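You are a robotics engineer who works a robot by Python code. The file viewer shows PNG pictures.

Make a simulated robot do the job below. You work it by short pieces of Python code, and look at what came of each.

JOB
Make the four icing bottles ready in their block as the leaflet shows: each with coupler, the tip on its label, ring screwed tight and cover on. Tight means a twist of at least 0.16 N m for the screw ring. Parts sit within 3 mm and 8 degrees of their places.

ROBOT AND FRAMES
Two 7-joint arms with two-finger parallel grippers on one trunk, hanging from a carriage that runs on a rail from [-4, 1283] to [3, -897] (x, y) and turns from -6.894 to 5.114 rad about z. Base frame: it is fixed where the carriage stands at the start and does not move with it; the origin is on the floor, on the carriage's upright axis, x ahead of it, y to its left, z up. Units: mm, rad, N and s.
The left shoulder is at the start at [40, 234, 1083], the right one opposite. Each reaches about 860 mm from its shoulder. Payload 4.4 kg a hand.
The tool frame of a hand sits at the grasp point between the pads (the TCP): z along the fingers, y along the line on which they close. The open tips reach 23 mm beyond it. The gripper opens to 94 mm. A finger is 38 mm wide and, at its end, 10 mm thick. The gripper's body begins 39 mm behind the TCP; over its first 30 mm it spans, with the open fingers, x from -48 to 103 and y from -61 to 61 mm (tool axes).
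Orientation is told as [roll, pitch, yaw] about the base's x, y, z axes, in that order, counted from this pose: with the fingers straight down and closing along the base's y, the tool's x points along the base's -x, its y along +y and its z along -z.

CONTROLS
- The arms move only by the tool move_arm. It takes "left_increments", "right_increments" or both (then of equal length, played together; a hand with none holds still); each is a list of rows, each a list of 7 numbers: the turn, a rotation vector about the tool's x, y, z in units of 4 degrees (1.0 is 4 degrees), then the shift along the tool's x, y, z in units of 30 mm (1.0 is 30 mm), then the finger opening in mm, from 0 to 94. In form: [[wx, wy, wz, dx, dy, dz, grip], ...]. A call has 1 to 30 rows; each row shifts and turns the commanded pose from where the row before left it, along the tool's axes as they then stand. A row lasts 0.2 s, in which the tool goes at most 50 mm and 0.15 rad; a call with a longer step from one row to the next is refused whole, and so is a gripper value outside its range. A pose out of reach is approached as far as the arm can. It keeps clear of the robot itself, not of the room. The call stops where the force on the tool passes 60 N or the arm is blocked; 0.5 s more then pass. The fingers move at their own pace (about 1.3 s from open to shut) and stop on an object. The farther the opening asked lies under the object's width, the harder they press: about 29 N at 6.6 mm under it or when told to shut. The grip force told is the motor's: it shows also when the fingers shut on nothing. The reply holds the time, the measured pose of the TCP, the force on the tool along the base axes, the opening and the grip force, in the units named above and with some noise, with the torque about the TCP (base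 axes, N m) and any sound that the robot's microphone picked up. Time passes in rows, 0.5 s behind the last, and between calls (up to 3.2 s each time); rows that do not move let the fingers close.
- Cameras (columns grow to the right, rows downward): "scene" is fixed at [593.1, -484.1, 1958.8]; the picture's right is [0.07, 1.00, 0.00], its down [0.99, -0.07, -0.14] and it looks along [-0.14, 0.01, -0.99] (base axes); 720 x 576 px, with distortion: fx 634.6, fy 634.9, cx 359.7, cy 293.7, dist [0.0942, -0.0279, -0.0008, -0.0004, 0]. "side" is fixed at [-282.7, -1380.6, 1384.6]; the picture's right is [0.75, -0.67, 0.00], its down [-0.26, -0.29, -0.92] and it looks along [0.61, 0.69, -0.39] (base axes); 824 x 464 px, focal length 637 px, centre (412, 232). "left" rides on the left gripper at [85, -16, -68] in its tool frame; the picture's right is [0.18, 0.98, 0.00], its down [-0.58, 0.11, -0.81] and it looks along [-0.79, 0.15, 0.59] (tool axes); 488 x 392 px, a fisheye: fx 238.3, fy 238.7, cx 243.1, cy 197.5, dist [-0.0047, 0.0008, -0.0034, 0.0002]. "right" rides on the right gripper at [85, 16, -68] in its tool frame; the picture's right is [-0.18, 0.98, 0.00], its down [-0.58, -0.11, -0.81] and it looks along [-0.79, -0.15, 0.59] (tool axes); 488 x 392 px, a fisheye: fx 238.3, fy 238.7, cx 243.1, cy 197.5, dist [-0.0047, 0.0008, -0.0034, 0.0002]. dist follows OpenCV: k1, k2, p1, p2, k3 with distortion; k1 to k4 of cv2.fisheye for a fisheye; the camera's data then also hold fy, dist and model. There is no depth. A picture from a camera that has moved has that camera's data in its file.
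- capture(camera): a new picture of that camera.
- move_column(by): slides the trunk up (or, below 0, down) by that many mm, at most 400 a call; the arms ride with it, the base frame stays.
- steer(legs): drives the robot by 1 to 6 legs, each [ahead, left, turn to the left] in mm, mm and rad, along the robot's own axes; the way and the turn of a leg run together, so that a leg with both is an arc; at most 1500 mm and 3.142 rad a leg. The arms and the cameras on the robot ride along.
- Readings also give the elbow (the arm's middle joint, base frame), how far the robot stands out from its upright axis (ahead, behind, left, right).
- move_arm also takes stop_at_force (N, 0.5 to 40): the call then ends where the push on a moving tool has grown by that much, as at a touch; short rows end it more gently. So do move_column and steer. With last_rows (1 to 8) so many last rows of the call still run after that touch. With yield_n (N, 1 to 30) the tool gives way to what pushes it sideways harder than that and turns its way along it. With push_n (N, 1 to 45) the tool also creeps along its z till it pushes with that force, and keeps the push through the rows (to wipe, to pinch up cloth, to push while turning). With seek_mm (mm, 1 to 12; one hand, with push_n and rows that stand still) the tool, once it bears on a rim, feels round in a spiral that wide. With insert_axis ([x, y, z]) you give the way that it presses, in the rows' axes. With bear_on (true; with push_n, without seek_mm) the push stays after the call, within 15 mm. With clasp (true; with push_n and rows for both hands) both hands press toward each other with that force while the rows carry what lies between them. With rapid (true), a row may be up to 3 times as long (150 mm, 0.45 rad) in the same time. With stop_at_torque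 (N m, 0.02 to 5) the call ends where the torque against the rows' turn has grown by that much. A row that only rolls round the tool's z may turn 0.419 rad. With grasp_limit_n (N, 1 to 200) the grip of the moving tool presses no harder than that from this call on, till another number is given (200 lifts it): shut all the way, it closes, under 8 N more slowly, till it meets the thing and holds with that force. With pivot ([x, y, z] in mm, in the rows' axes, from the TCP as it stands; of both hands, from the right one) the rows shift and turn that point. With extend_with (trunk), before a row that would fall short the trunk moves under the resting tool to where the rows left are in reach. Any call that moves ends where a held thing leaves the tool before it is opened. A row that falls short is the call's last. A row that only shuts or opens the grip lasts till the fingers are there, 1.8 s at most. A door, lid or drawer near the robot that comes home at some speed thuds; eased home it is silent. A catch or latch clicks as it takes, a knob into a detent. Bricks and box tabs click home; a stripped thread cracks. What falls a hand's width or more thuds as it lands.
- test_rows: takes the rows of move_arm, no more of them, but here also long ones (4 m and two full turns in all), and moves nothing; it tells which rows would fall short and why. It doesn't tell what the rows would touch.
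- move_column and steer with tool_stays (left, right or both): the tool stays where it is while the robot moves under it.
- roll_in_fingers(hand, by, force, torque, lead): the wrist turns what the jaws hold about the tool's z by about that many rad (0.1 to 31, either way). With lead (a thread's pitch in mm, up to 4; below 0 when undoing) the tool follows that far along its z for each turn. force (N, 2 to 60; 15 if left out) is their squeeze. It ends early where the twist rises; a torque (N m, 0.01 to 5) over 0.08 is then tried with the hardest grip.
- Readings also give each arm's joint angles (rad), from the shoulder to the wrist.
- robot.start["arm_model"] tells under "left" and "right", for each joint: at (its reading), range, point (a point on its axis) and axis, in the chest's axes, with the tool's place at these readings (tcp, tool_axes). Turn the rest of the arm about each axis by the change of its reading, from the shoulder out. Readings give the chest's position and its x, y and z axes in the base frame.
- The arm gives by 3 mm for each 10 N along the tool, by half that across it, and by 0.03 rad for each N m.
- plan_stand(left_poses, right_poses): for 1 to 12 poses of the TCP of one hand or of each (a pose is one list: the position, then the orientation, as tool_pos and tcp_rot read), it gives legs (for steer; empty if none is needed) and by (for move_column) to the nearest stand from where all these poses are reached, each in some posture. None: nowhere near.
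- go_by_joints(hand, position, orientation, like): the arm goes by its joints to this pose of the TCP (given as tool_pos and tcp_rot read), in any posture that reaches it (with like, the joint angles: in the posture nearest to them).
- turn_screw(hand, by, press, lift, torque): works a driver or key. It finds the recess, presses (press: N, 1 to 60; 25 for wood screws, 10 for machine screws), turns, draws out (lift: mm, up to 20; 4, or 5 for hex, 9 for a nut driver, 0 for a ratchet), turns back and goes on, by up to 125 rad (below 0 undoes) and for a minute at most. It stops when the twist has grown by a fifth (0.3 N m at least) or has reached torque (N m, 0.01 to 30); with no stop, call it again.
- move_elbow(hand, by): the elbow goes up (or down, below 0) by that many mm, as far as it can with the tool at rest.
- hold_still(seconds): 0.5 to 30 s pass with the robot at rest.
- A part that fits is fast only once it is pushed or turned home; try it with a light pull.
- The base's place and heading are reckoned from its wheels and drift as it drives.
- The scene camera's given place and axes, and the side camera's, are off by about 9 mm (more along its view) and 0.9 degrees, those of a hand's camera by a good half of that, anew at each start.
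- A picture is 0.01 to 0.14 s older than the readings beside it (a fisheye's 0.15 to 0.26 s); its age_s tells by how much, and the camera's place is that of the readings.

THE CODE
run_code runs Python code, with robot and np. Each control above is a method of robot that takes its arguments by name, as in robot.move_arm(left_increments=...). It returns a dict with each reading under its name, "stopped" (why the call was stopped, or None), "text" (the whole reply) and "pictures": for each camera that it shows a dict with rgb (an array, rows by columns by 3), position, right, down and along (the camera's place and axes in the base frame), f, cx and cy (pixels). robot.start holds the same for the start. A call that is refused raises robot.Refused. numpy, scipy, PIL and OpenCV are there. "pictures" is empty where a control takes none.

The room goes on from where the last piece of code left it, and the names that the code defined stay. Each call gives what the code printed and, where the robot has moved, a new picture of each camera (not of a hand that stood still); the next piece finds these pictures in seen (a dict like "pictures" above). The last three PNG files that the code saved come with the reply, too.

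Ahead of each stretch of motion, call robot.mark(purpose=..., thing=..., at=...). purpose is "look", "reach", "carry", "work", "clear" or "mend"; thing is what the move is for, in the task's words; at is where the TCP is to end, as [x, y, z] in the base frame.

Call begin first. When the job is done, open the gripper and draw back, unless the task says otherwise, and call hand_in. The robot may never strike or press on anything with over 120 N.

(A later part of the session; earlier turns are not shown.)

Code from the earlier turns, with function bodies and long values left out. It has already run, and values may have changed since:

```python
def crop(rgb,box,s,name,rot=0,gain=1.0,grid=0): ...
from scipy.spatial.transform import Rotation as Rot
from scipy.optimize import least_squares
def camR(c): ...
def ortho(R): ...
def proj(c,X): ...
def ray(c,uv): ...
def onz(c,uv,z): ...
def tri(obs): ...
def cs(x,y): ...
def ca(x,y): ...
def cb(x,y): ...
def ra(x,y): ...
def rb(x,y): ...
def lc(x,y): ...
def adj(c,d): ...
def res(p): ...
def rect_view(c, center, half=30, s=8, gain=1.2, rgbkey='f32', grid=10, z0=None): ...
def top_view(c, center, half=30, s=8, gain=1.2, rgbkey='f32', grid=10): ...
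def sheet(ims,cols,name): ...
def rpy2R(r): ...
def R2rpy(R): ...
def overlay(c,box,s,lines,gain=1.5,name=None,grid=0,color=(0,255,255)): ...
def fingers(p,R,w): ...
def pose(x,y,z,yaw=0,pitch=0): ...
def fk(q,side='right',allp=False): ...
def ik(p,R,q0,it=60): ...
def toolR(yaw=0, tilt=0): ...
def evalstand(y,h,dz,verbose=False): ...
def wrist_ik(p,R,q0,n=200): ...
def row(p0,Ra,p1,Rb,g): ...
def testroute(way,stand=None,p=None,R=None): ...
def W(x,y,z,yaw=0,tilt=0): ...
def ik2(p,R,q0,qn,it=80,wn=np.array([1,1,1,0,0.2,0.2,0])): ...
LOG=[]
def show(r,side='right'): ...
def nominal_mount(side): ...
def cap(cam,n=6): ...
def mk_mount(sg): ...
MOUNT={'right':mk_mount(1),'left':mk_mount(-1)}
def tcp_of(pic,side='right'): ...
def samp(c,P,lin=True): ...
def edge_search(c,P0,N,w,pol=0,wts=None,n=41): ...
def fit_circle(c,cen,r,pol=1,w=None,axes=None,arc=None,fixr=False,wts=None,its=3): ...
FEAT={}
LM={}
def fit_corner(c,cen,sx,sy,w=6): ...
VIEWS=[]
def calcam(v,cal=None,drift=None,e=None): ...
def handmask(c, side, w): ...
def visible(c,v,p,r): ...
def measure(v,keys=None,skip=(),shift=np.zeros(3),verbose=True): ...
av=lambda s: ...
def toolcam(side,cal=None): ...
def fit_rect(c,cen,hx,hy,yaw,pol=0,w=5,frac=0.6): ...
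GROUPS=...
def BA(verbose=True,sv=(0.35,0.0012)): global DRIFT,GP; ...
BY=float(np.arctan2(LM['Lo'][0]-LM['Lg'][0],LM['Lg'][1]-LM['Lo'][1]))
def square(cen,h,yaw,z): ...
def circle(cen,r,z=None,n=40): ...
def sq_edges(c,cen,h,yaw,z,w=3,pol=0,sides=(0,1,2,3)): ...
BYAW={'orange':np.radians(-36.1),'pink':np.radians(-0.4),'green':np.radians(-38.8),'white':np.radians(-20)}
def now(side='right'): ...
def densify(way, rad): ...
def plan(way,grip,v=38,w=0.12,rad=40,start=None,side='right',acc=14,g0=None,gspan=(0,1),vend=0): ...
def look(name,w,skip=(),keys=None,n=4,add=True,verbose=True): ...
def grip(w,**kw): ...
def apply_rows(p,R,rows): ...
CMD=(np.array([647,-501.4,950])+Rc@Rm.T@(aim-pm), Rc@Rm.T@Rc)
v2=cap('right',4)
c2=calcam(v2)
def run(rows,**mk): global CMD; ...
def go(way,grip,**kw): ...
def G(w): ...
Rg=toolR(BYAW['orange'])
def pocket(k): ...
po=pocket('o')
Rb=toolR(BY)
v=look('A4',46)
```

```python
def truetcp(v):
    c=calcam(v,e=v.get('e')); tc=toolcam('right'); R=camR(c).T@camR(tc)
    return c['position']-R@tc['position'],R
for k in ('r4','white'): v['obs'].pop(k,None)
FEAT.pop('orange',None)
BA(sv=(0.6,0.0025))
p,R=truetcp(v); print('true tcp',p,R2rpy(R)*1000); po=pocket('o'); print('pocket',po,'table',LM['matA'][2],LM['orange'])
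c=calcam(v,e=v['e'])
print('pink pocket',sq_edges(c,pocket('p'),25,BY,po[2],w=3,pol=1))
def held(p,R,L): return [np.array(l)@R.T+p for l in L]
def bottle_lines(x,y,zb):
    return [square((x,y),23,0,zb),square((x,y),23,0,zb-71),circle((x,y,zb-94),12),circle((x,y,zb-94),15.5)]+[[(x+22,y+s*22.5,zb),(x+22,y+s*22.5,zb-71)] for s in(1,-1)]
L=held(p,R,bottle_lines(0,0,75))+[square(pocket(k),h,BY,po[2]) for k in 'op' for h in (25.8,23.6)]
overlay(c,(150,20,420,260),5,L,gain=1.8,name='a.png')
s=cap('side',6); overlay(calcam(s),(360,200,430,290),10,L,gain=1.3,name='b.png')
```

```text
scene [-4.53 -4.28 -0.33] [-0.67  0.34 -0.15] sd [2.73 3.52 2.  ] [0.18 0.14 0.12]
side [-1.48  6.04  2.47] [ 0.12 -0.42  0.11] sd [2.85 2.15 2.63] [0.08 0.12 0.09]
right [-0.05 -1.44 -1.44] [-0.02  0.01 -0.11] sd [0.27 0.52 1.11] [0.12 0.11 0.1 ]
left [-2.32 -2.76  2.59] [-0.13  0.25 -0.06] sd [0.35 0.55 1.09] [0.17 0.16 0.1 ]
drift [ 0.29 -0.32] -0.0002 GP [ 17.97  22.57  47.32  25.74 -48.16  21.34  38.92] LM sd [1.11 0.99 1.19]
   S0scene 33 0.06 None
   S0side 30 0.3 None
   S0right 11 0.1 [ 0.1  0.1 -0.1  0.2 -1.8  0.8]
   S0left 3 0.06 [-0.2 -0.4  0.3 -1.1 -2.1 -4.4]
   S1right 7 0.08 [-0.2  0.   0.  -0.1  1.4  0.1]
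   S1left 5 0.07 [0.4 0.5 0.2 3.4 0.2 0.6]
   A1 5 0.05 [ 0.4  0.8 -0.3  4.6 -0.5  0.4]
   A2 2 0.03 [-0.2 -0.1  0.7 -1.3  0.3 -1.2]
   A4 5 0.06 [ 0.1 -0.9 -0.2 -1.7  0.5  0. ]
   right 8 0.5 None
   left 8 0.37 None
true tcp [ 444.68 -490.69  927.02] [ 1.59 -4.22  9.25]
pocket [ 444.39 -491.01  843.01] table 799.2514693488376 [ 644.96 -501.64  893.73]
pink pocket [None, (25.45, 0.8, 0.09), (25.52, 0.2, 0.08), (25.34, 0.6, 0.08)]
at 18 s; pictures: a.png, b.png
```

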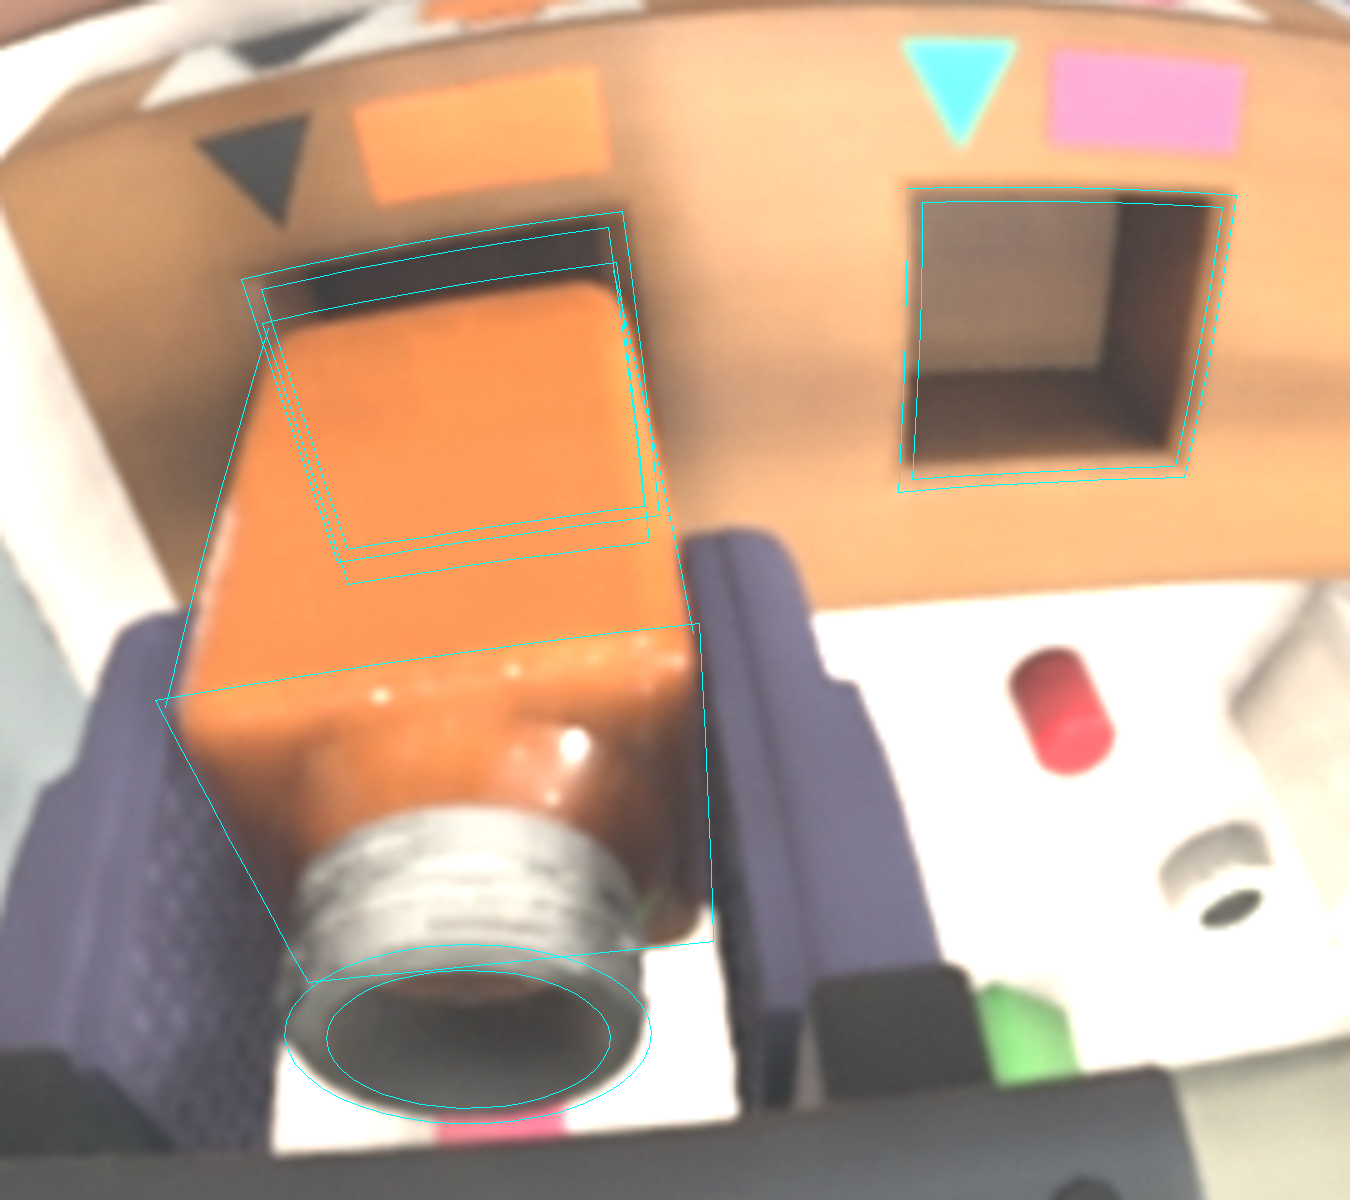

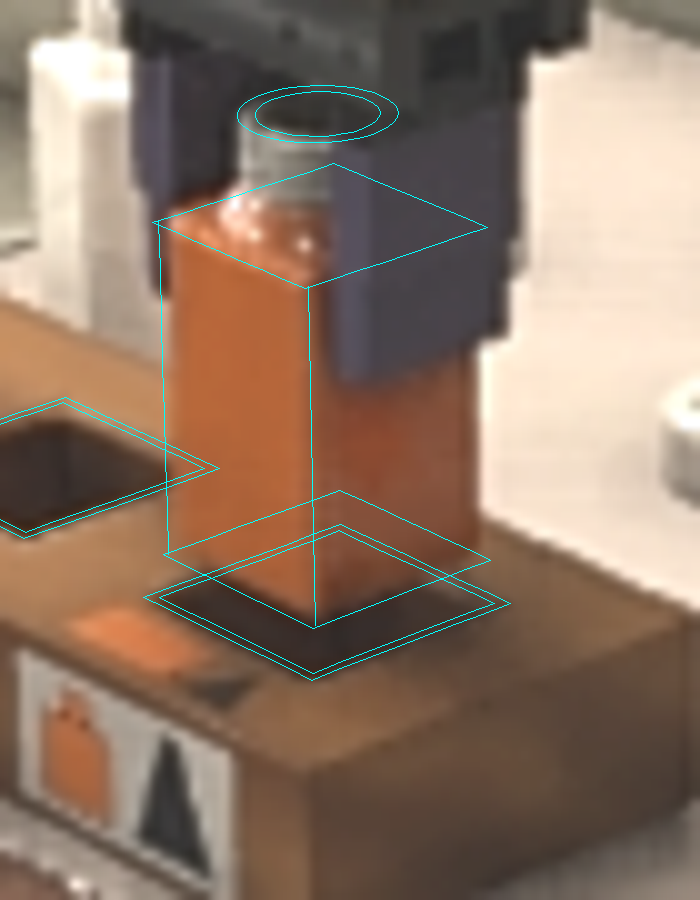

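```python
r=go([((CMD[0][0]-0.5,CMD[0][1]-0.2,872),Rb)],0,v=12,acc=8,stop_at_force=7)
v=look('A5',46,add=False)
```

```text
6 rows
t 20.6 stop: stopped in row 5 (right hand): the force on the tool changed by as much as was asked; the commanded pose now lies on the row's line, as far along as the tool got | pos [443.6, -491.2, 886.0] rot [0.006, -0.004, 0.008] F [-0.1, -0.2, -1.9] T [0.02, -0.03, 0.0] w 45.8 ff 17.3
   q [0.99, 1.021, -1.541, 2.161, 1.049, -1.36, 1.63] elbow [439.7, -806.9, 1131.1] chest [1.8, -421.7, 1253.5]
    ["right joints allow a turn about the tool's z of: [1.396, -4.887]", "stopped in row 5 (right hand): the force on the tool changed by as much as was asked; the commanded pose now lies on the row's line, as far along as the tool got"]
   tcp [ 444.62 -490.    887.35] [1.0, -5.5, 9.7] cmd [ 444.62 -490.    887.35] [1.0, -5.5, 9.7]
A5 tcp [ 444.62 -490.    887.35] [0.001, -0.0055, 0.0097]
    Lp [1.8  2.27] [ 7.1 15.1] 0.05 
    Lo [1.83 1.33] [ 7.1 15.2] 0.11 
    r4 [1.14 1.46] 11.0 0.75 REJ
    white [-0.97  0.3 ] 11.1 1.1 REJ
    c1 [ 1.58 -0.81] 4.4 0.48 
    c2 [ 2.92 -1.94] 4.3 0.31 
    c3 [ 3.03 -0.7 ] 2.7 0.32 REJ
    matA [1.8  0.39] 0 0.1
at 21 s; pictures: scene, right, side
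```

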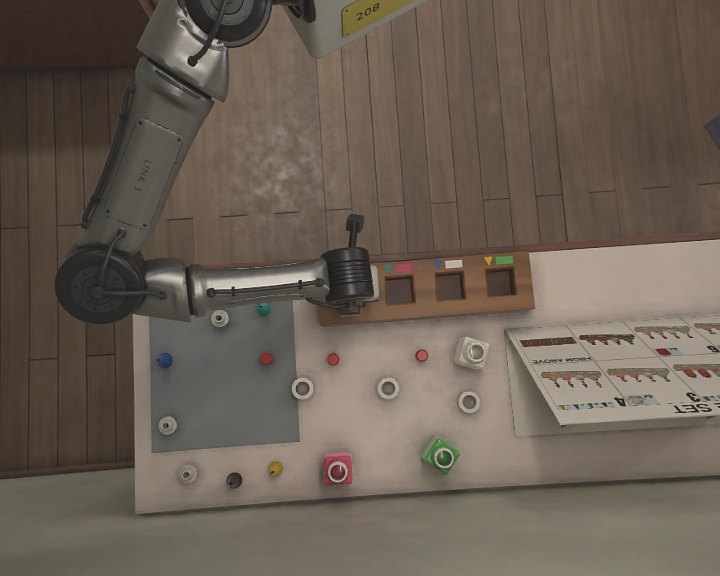

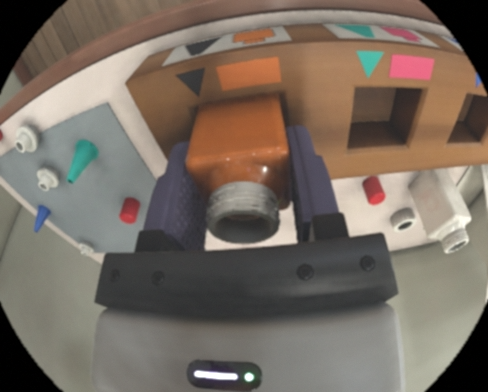

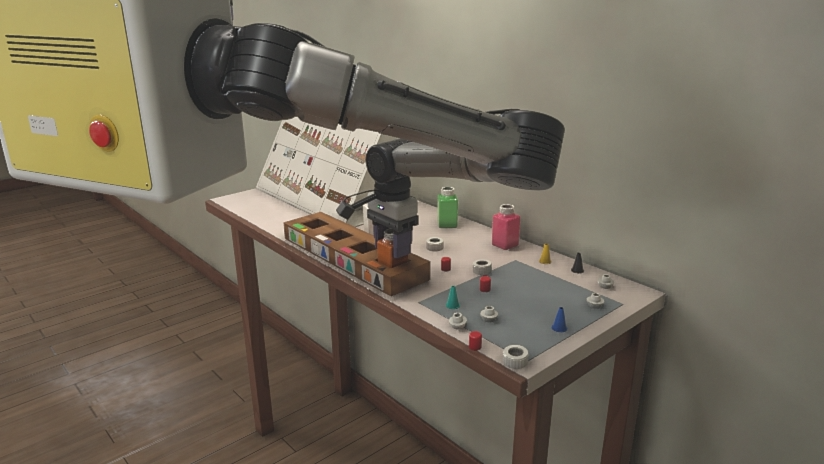

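```python
v4=VIEWS[-1]; c=calcam(v4,e=v4['e']); pp=pocket('p')
d=ray(c,[(150+1000/5-0.5,20+370/5-0.5)])[0]; t=(pp[0]+23.6-c['position'][0])/d[0]; print('floor by far wall',c['position']+d*t)
d=ray(c,[(150+1110/5-0.5,20+280/5-0.5)])[0]; t=(pp[1]+23.6-c['position'][1])/d[1]; print('floor by side wall',c['position']+d*t)
for k in ('r4','white','c1','c2'): v['obs'].pop(k,None)
VIEWS.append(v); BA(sv=(0.6,0.0025),verbose=False); print(v['e'],truetcp(v)[0],R2rpy(truetcp(v)[1])*1000,pocket('o'))
c=calcam(v,e=v['e']); pp=pocket('p')
overlay(c,(150,20,440,260),5,[square(pp,23.6,BY,z) for z in (pp[2],811)]+[square(pocket('o'),25.5,BY,pp[2])],gain=1.8,name='a.png')
```

```text
floor by far wall [ 466.76 -397.79  810.6 ]
floor by side wall [ 448.6  -377.34  809.56]
[-0.63 -0.79 -0.71 -0.    0.   -0.  ] [ 443.89 -490.84  886.53] [ 0.71 -4.11  9.51] [ 444.58 -490.43  843.84]
at 21 s; pictures: a.png
```

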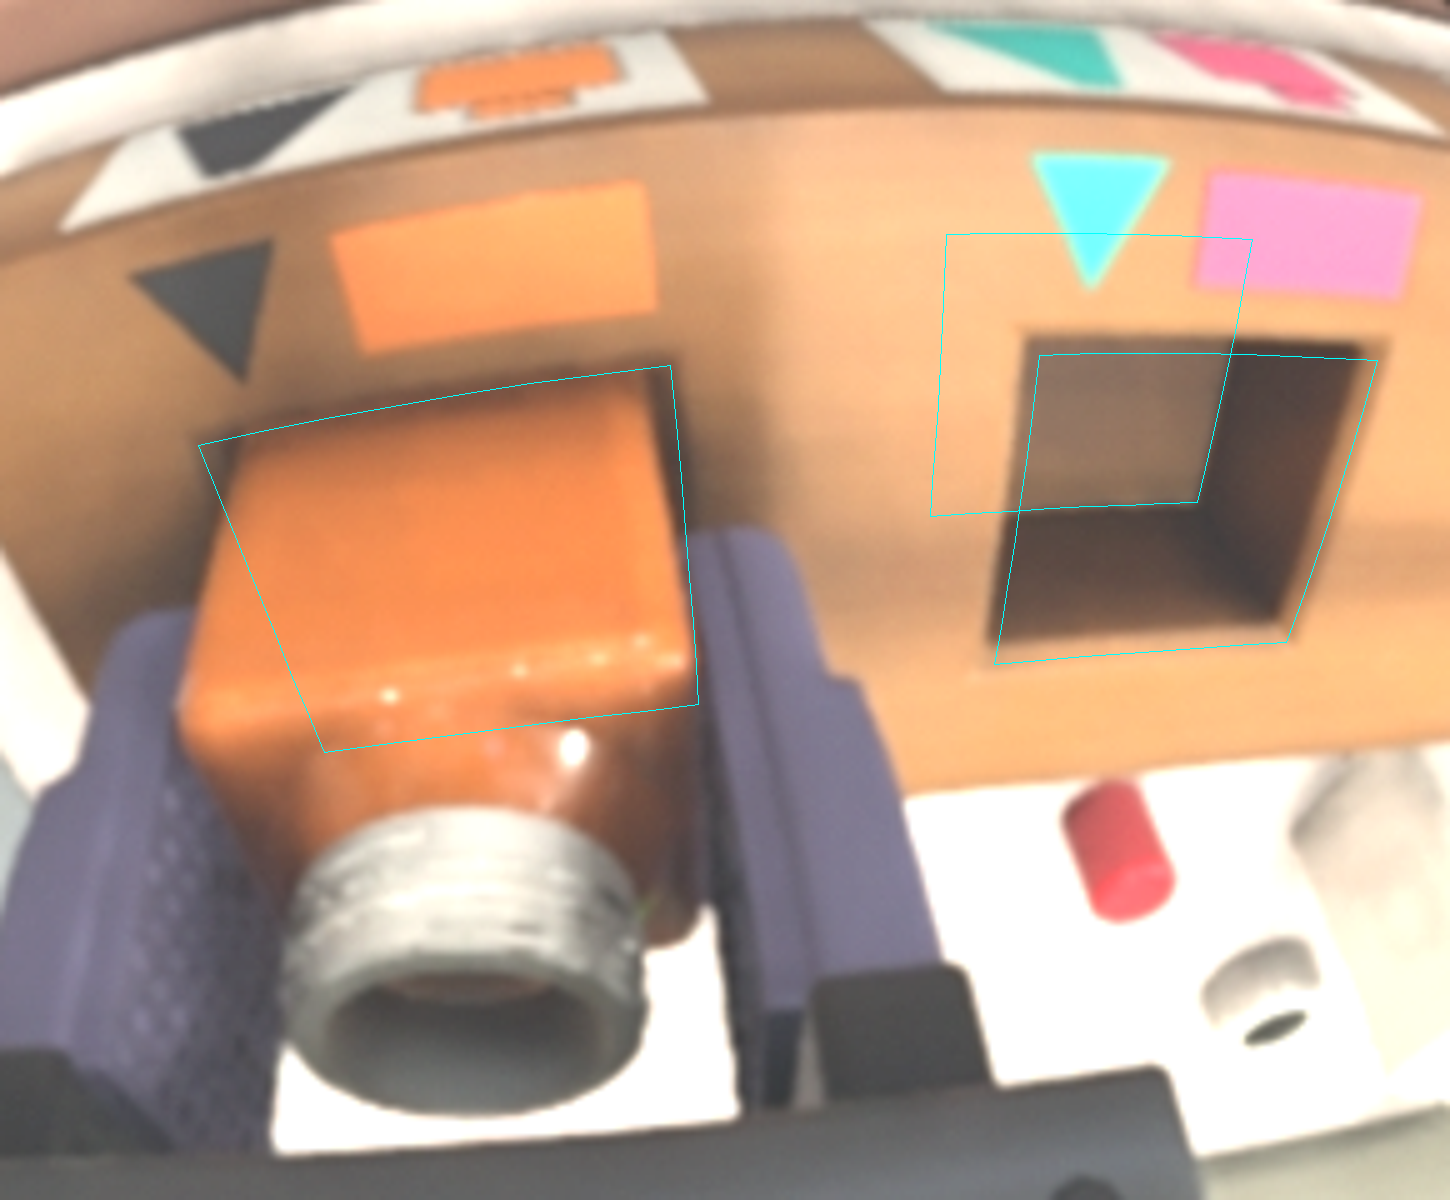

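```python
def online(c0,rows,pm,Rm=None):
    best=(1e9,None); p,R=c0
    for rw in rows:
        for t in np.linspace(0,1,41):
            q,Rq=apply_rows(p,R,[np.array(rw)*t]); d=np.linalg.norm(q-pm)+(0 if Rm is None else 30*Rot.from_matrix(Rq.T@Rm).magnitude())
            if d<best[0]-1e-9: best=(d,(q,Rq))
        p,R=apply_rows(p,R,[rw])
    return best[1]
def meas(r):
    p,R=now(); p2=np.array(r['right_tool_pos']); R2=rpy2R(r['right_tcp_rot'])
    return (p+p2)/2,ortho(R+R2)
def run(rows,**mk):
    global CMD,MEAS
    r=robot.move_arm(right_increments=rows,**mk); LOG.append(r)
    MEAS=p,R=meas(r)
    if r['stopped'] is None and 'push_n' not in mk and 'yield_n' not in mk: CMD=apply_rows(*CMD,rows)
    elif 'push_n' not in mk and 'yield_n' not in mk: CMD=online(CMD,rows,p,R)
    else:
        Rc=apply_rows(*CMD,rows)[1] if r['stopped'] is None else online(CMD,rows,p,R)[1]; CMD=(p,Rc)
    extra=[l for l in r['text'].split('\n') if not l.startswith(('left','right_','clock','trunk','robot x','stands','chest'))]
    print(len(rows),'rows t',r['clock'],'F',r['right_force'],'T',r['right_torque'],'w',r['right_grip_width'],'ff',r['right_finger_force'],'q',r['right_joint angles'],'elb',r['right_elbow'])
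    print('   tcp',p,np.round(R2rpy(R)*1000,1).tolist(),'cmd',CMD[0],np.round(R2rpy(CMD[1])*1000,1).tolist(),extra)
    return r
def look(name,w,skip=(),keys=None,n=4,add=True,verbose=False):
    v=cap('right',n); v['name']=name; v['w']=w
    p,R=MEAS; t,M=MOUNT['right']; v['position']=p+R@t; v['right'],v['down'],v['along']=M@R.T; v['tcp']=(p,R)
    v['mask']=handmask(v,'right',w)
    measure(v,keys=keys,skip=skip,verbose=verbose)
    if add: VIEWS.append(v)
    return v
# re-base the earlier close views on the mean of both pose readings
for vv,rd in zip([x for x in VIEWS if x['name'] in('A1','A2','A4','A5')],[x for x in LOG if x['clock'] in (12.2,13.6,18.2,20.6)]):
    p=(vv['tcp'][0]+rd['right_tool_pos'])/2; R=ortho(vv['tcp'][1]+rpy2R(rd['right_tcp_rot'])); t,M=MOUNT['right']
    vv['position']=p+R@t; vv['right'],vv['down'],vv['along']=M@R.T; vv['tcp']=(p,R); vv.pop('e')
GROUPS[1]=['Lg','Lw','Lp','Lo']; GROUPS.append(['blk1','blk2','blk3','blk4'])
BA(sv=(0.5,0.002))
CMD=(np.array([443.93,-491.73,886.5]),Rb)
print(LM['pink'],pocket('p'))
Rp=toolR(BYAW['pink'],0.12); tp=np.array([*LM['pink'][:2],876])
robot.mark(purpose='clear',thing='orange icing bottle',at=[444,-492,950])
r=run([G(62)])
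robot.mark(purpose='reach',thing='pink icing bottle',at=[*map(float,tp)])
r=go([((*CMD[0][:2],962),Rb),((tp[0]-4,tp[1],950),Rp),(tp,Rp)],62,v=42,rad=[30,28],acc=11)
v=look('B1',62,verbose=True)
```

```text
scene [-3.91 -4.44 -0.31] [-0.68  0.33 -0.11] sd [2.62 3.48 1.84] [0.18 0.13 0.11]
side [-2.59  6.31  2.58] [ 0.13 -0.38  0.1 ] sd [2.59 2.11 2.35] [0.08 0.11 0.09]
right [-0.08 -1.37 -1.71] [-0.    0.01 -0.07] sd [0.25 0.51 1.09] [0.11 0.1  0.09]
left [-2.24 -2.71  2.32] [-0.13  0.22 -0.05] sd [0.33 0.54 1.07] [0.16 0.15 0.1 ]
drift [1.37 0.17] -0.0006 GP [ 17.99  22.58  47.42  25.94 -48.36  21.34  38.92] LM sd [1.06 0.78 1.07]
   S0scene 33 0.06 None
   S0side 30 0.28 None
   S0right 11 0.09 [ 0.1  0.1  0.   0.4 -0.9  0.2]
   S0left 3 0.07 [-0.3 -0.3  0.2 -1.  -0.7 -3.9]
   S1right 7 0.08 [-0.1  0.  -0.  -0.   1.2  0.2]
   S1left 5 0.08 [0.4 0.6 0.1 4.3 0.  0.8]
   A1 5 0.06 [ 0.2  0.4 -0.4  2.7 -0.9  0.5]
   A2 2 0.05 [-0.1  0.1  0.9 -0.7 -0.  -0.8]
   A4 5 0.06 [ 0.2 -0.3  0.1 -1.3 -0.2 -0.3]
   A5 3 0.02 [-0.3 -0.4 -0.2 -0.3  0.8 -0.1]
   right 8 0.49 None
   left 8 0.38 None
[ 741.15 -528.21  893.64] [ 443.34 -400.61  844.01]
1 rows t 21.4 F [0.9, -0.3, 0.0] T [0.0, 0.01, -0.01] w 61.7 ff 0.1 q [0.99, 1.019, -1.541, 2.161, 1.049, -1.36, 1.63] elb [439.7, -806.9, 1131.1]
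   tcp [ 444.01 -490.49  886.68] [3.6, -4.8, 8.9] cmd [ 443.93 -491.73  886.5 ] [0.0, 0.0, 13.6] ["right joints allow a turn about the tool's z of: [1.396, -4.887]"]
14 rows t 24.7 F [-0.2, -0.1, 0.5] T [-0.02, 0.0, -0.01] w 61.7 ff 0.0 q [1.121, 0.785, -1.405, 1.107, 1.265, -1.21, 0.806] elb [478.6, -724.2, 1132.6]
   tcp [ 741.28 -527.01  875.54] [-2.4, -118.4, -4.8] cmd [ 741.15 -528.21  876.  ] [0.0, -120.0, -7.0] ["right joints allow a turn about the tool's z of: [2.269, -3.84]"]
    c4 [-0.31  3.6 ] 4.3 0.48 
    matB [0.22 0.99] 0 0.1
at 25 s; pictures: scene, right, side
```

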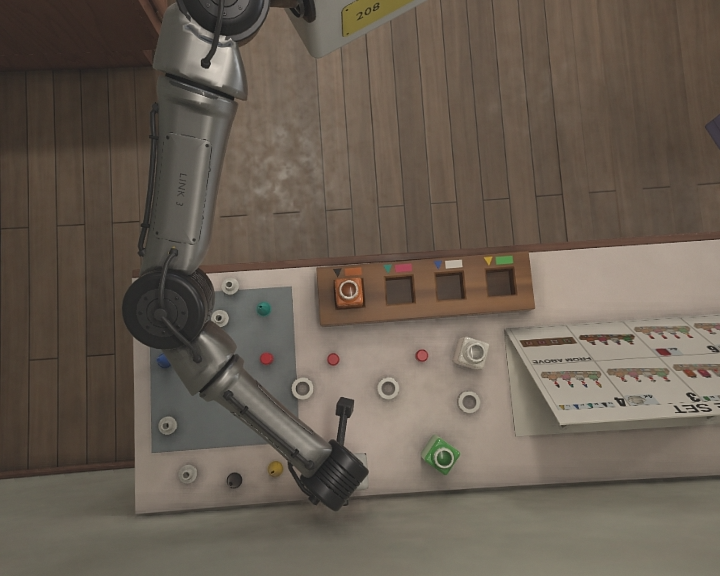

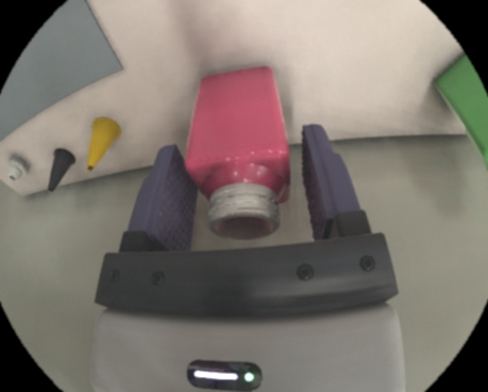

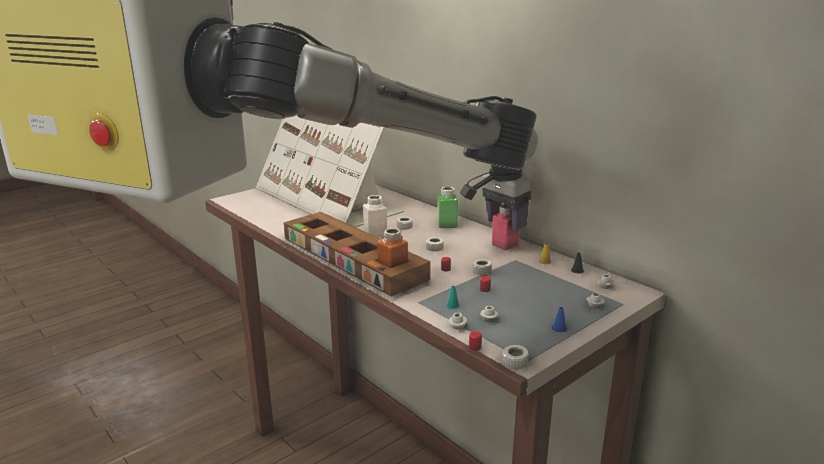

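```python
v['obs'].pop('c4',None)
vB1=v
r=run([G(0)],grasp_limit_n=20)
pg,Rg=MEAS
# bottle pose in the tool frame
bot=np.array([*LM['pink'][:2],799.5]); inh=(Rg.T@(bot-pg),Rg.T@Rot.from_euler('z',BYAW['pink']).as_matrix()); print(inh[0])
FEAT.pop('pink',None)
pp=pocket('p'); BIAS=np.array([0.2,1.0,0])
Rq=toolR(BY,0.12)
robot.mark(purpose='carry',thing='pink icing bottle into its pocket of the block',at=[*map(float,pp[:2]),887])
r=go([((CMD[0][0]-3,CMD[0][1],948),CMD[1]),((*(pp-BIAS)[:2],948),Rq),((*(pp-BIAS)[:2],929),Rq)],0,v=38,rad=[45,15],acc=10)
v=look('B2',46,skip=('white','r4','c1','c2','c3','c4'),verbose=True)
def loc(v,sv=(0.7,0.003)):
    # pose of this view from the landmarks, with the readings as prior
    kk=list(v['obs']); U=np.array([v['obs'][k] for k in kk]); Ls=np.array([LM[k] for k in kk])
    f=lambda e: np.r_[(proj(calcam(v,e=e),Ls)-U).ravel()/0.3 if kk else [],e/np.array([sv[0]]*3+[sv[1]]*3)]
    v['e']=least_squares(f,np.zeros(6),loss='soft_l1',x_scale=[1,1,1,.003,.003,.003]).x
    p,R=truetcp(v); print('   loc',kk,'e',v['e'][:3],v['e'][3:]*1000,'tcp',p,R2rpy(R)*1000); return p,R
p,R=loc(v)
def bottle_world(pb,Rb_):
    L=[square((0,0),23,0,0),square((0,0),23,0,71),circle((0,0,94),12),circle((0,0,94),15.5)]+[[(-22,s*22.5,0),(-22,s*22.5,71)] for s in(1,-1)]
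    return held(pb,Rb_,L)
inh[0][1]=0
pb=p+R@inh[0]; print('bottom',pb,'pocket',pp)
L=bottle_world(pb,R@inh[1])+[square(pp,25.5,BY,842)]
i1=overlay(calcam(v,e=v['e']),(160,10,330,260),4,L,gain=1.6)
s=cap('side',4); u=proj(calcam(s),pb)[0].astype(int); i2=overlay(calcam(s),(u[0]-35,u[1]-65,u[0]+35,u[1]+25),10,L,gain=1.3); sheet([i1,i2],2,'a.png')
```

```text
1 rows t 26.7 F [-0.4, 0.7, -0.5] T [0.0, -0.02, 0.01] w 45.8 ff 16.8 q [1.119, 0.785, -1.405, 1.105, 1.265, -1.21, 0.806] elb [478.6, -724.2, 1132.6]
   tcp [ 741.34 -527.27  875.31] [-2.4, -118.6, -4.8] cmd [ 741.15 -528.21  876.  ] [0.0, -120.0, -7.0] ["right joints allow a turn about the tool's z of: [2.269, -3.84]"]
[ 9.15 -0.76 75.26]
14 rows t 30.0 F [-1.5, -0.5, -2.1] T [0.03, 0.01, -0.01] w 45.8 ff 17.7 q [1.087, 0.78, -1.517, 2.14, 1.012, -1.543, 1.805] elb [476.5, -723.6, 1121.4]
   tcp [ 443.25 -400.55  929.66] [-3.7, -117.5, 11.6] cmd [ 443.14 -401.61  929.  ] [0.0, -120.0, 13.6] ["right joints allow a turn about the tool's z of: [1.571, -5.236]"]
    Lw [-0.32 -0.1 ] [ 7.2 15.2] 0.05 
    Lp [-0.1  -0.63] [ 7.1 15.1] 0.05 
    Lo [ 0.04 -0.77] [ 7.  15.1] 0.22 
   loc ['Lw', 'Lp', 'Lo'] e [ 0.27  0.48 -0.47] [ 0.38 -0.27 -1.22] tcp [ 443.51 -400.16  929.21] [  -3.29 -117.73   10.34]
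bottom [ 443.26 -400.41  853.4 ] pocket [ 443.34 -400.61  844.01]
at 30 s; pictures: scene, right, side, a.png
```

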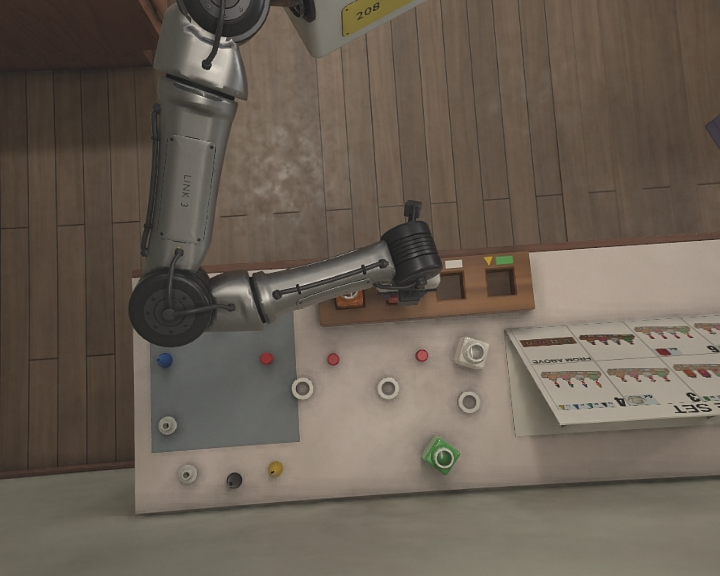

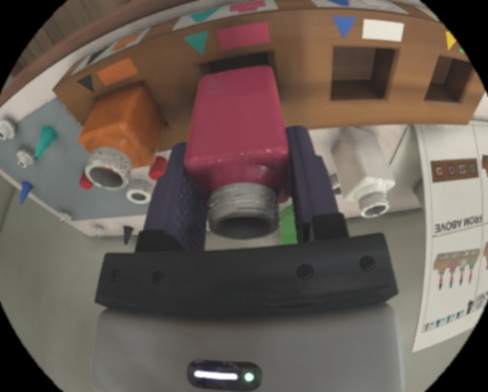

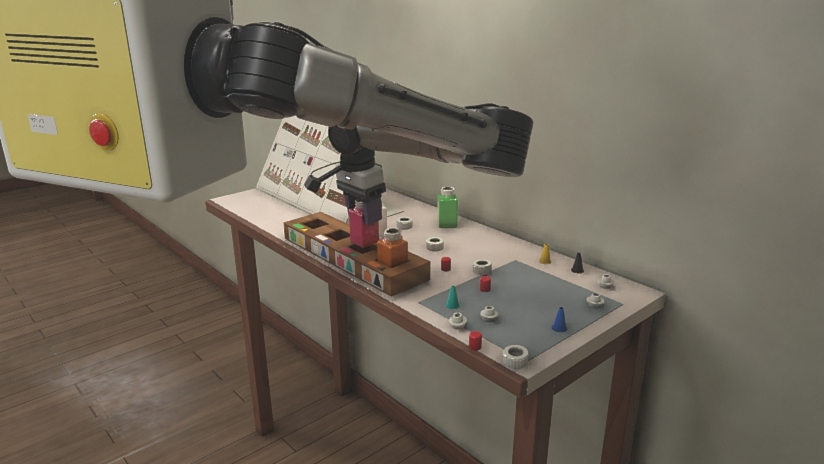

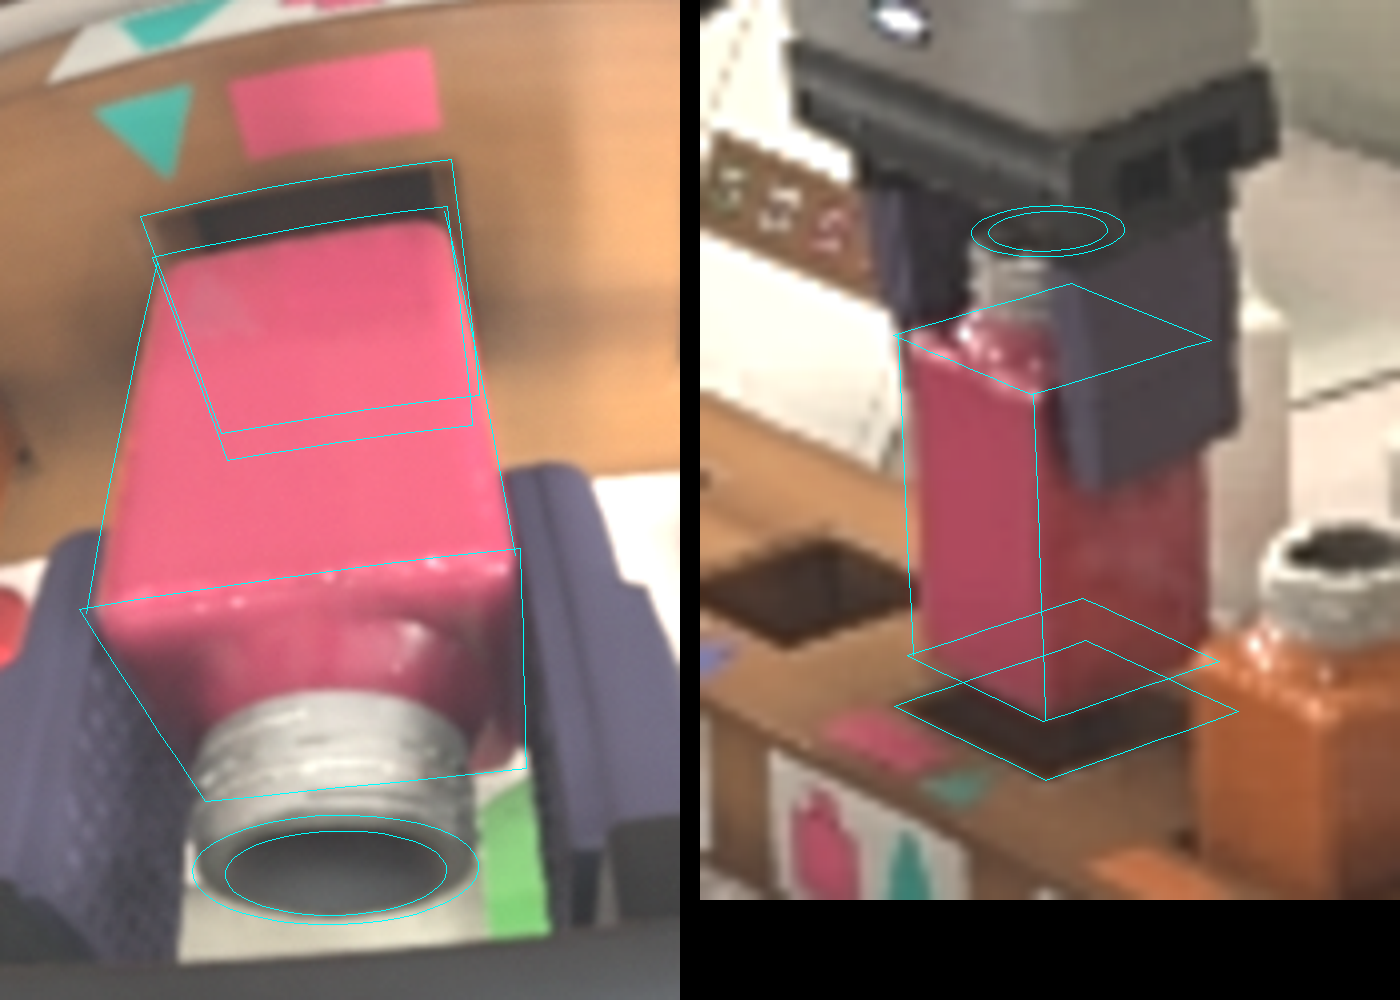

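```python
r=go([((CMD[0][0]-0.2,CMD[0][1]-0.2,885),Rq)],0,v=12,acc=8,stop_at_force=6)
assert MEAS[0][2]<890
robot.mark(purpose='clear',thing='pink icing bottle',at=[443,-401,950])
r=run([G(62)])
Rw=toolR(BYAW['white']); tp=np.array([*LM['white'][:2],875.5])-BIAS
robot.mark(purpose='reach',thing='white icing bottle',at=[*map(float,tp)])
r=go([((*CMD[0][:2],962),Rq),((tp[0],tp[1],950),Rw),(tp,Rw)],62,v=40,rad=[30,28],acc=11)
v=look('C1',62,verbose=True,skip=('white','c1','c2','c3','c4'))
p,R=loc(v)
overlay(calcam(v,e=v['e']),(140,30,350,260),4,bottle_world(np.array([*LM['white'][:2],799.5]),Rot.from_euler('z',BYAW['white']).as_matrix()),gain=1.2,name='a.png')
```

```text
5 rows t 32.5 F [0.5, -0.3, -2.8] T [0.02, 0.0, 0.0] w 45.8 ff 18.1 q [1.019, 0.764, -1.545, 2.075, 0.934, -1.482, 1.785] elb [464.9, -719.0, 1100.0]
   tcp [ 442.52 -400.88  889.2 ] [-3.3, -117.9, 11.4] cmd [ 442.96 -401.8   889.17] [0.0, -120.0, 13.6] ["right joints allow a turn about the tool's z of: [1.745, -5.236]", "stopped in row 5 (right hand): the force on the tool changed by as much as was asked; the commanded pose now lies on the row's line, as far along as the tool got"]
1 rows t 33.3 F [-0.6, 0.2, 0.5] T [0.01, -0.02, -0.01] w 61.8 ff 0.1 q [1.019, 0.764, -1.545, 2.075, 0.934, -1.482, 1.785] elb [464.9, -719.0, 1100.0]
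   tcp [ 442.62 -400.88  889.31] [-3.3, -118.0, 11.3] cmd [ 442.96 -401.8   889.17] [0.0, -120.0, 13.6] ["right joints allow a turn about the tool's z of: [1.745, -5.236]"]
11 rows t 36.0 F [0.1, 0.1, 0.4] T [0.02, 0.01, -0.04] w 61.8 ff 0.2 q [1.084, 0.433, -1.417, 1.382, 1.152, -1.435, 1.74] elb [475.1, -596.6, 1093.5]
   tcp [ 563.2  -285.44  874.02] [-3.0, 3.2, -348.0] cmd [ 562.38 -286.29  875.5 ] [0.0, 0.0, -349.1] ["right joints allow a turn about the tool's z of: [2.094, -4.712]"]
    r2 [ 0.3  -1.09] 11.6 0.81 REJ
   loc [] e [0. 0. 0.] [0. 0. 0.] tcp [ 563.2  -285.44  874.02] [  -3.05    3.23 -348.04]
at 36 s; pictures: scene, right, side, a.png
```

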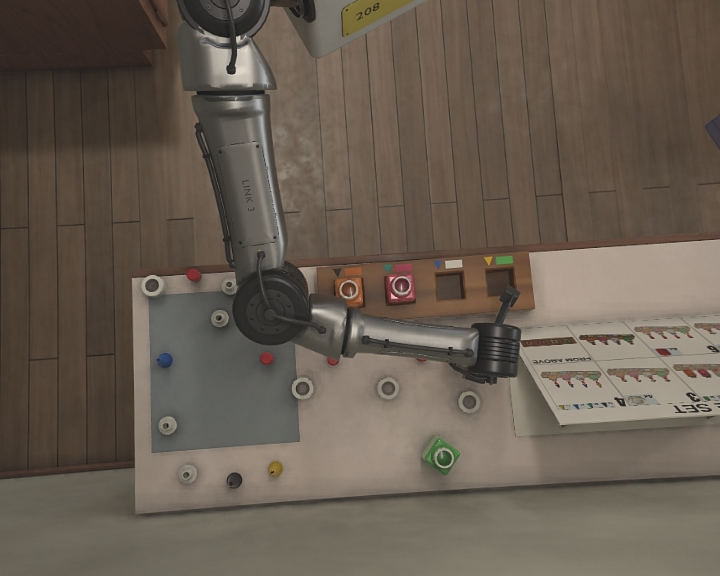

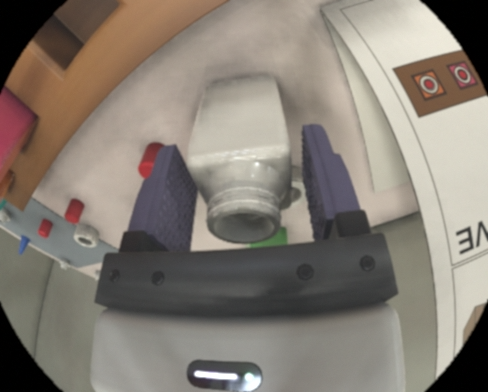

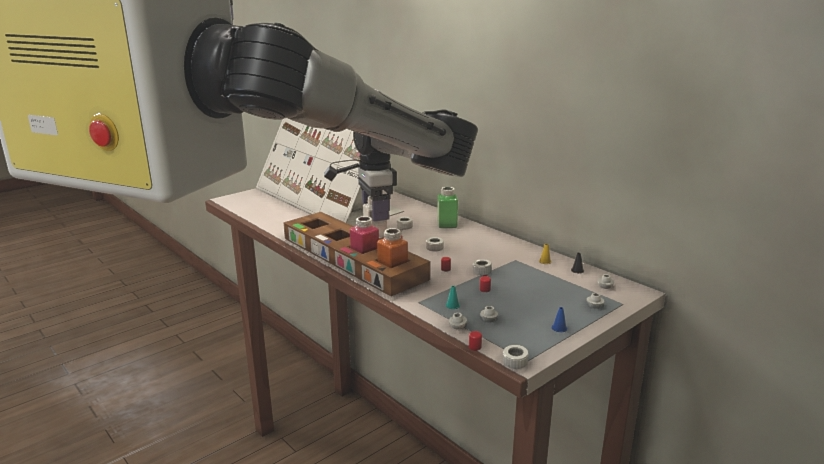

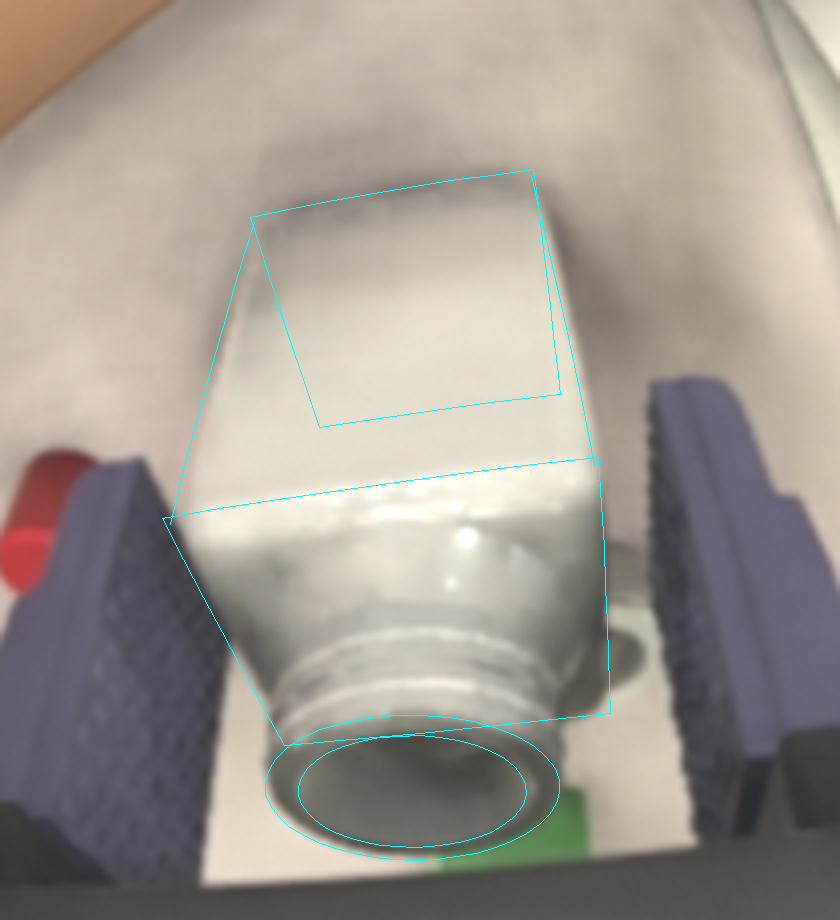

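```python
r=run([G(0)],grasp_limit_n=20)
pg,Rg=MEAS
bot=np.array([*LM['white'][:2],799.5]); inh=[Rg.T@(bot-pg),Rg.T@Rot.from_euler('z',BYAW['white']).as_matrix()]; print(inh[0]); inh[0][1]=0
FEAT.pop('white',None)
pw=pocket('w'); Rq=toolR(BY); tq=pw-BIAS-Rq@[inh[0][0],0,0]
robot.mark(purpose='carry',thing='white icing bottle into its pocket of the block',at=[*map(float,pw[:2]),886])
r=go([((CMD[0][0],CMD[0][1],948),CMD[1]),((*tq[:2],946),Rq),((*tq[:2],928),Rq)],0,v=34,rad=[30,15],acc=10)
def check_bottle(name,pk):
    v=look(name,46,skip=('r4','r3','r2','c1','c2','c3','c4'),verbose=True); p,R=loc(v)
    pb=p+R@inh[0]; print('bottom',pb,'pocket',pk)
    L=bottle_world(pb,R@inh[1])+[square(pk,25.5,BY,842)]
    i1=overlay(calcam(v,e=v['e']),(160,10,330,260),4,L,gain=1.4)
    s=cap('side',4); u=proj(calcam(s),pb)[0].astype(int); i2=overlay(calcam(s),(u[0]-35,u[1]-65,u[0]+35,u[1]+25),10,L,gain=1.3); sheet([i1,i2],2,'a.png')
    return pk-pb
d=check_bottle('C2',pw)
```

```text
1 rows t 37.5 F [-1.0, 0.3, -0.2] T [-0.02, 0.01, 0.04] w 46.0 ff 19.9 q [1.084, 0.433, -1.417, 1.382, 1.152, -1.433, 1.74] elb [475.1, -596.6, 1093.5]
   tcp [ 563.   -285.22  873.81] [-2.7, 3.3, -348.1] cmd [ 562.38 -286.29  875.5 ] [0.0, 0.0, -349.1] ["right joints allow a turn about the tool's z of: [2.094, -4.712]"]
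[ 0.12 -0.01 74.31]
10 rows t 39.8 F [-0.9, 0.1, -2.1] T [0.0, 0.02, -0.01] w 45.6 ff 17.5 q [1.096, 0.541, -1.466, 1.892, 1.143, -1.564, 1.77] elb [480.9, -637.4, 1105.1]
   tcp [ 442.64 -311.57  927.68] [-2.4, 0.5, 11.1] cmd [ 442.35 -311.89  928.  ] [0.0, 0.0, 13.6] ["right joints allow a turn about the tool's z of: [1.571, -4.887]"]
    Lg [-0.83 -1.48] [ 7.  14.9] 0.05 
    Lw [-0.76 -0.06] [ 7.1 14.9] 0.05 
    Lp [-0.69  1.28] [ 6.9 14.8] 0.07 
    Lo [-0.65  2.89] [ 7. 15.] 0.14 
   loc ['Lg', 'Lw', 'Lp', 'Lo'] e [-0.03  0.23  2.31] [-0.24 -0.5  -0.81] tcp [ 442.63 -311.43  930.03] [-2.6  -0.04 10.27]
bottom [ 442.51 -311.62  855.73] pocket [ 442.43 -310.89  843.91]
at 40 s; pictures: scene, right, side, a.png
```

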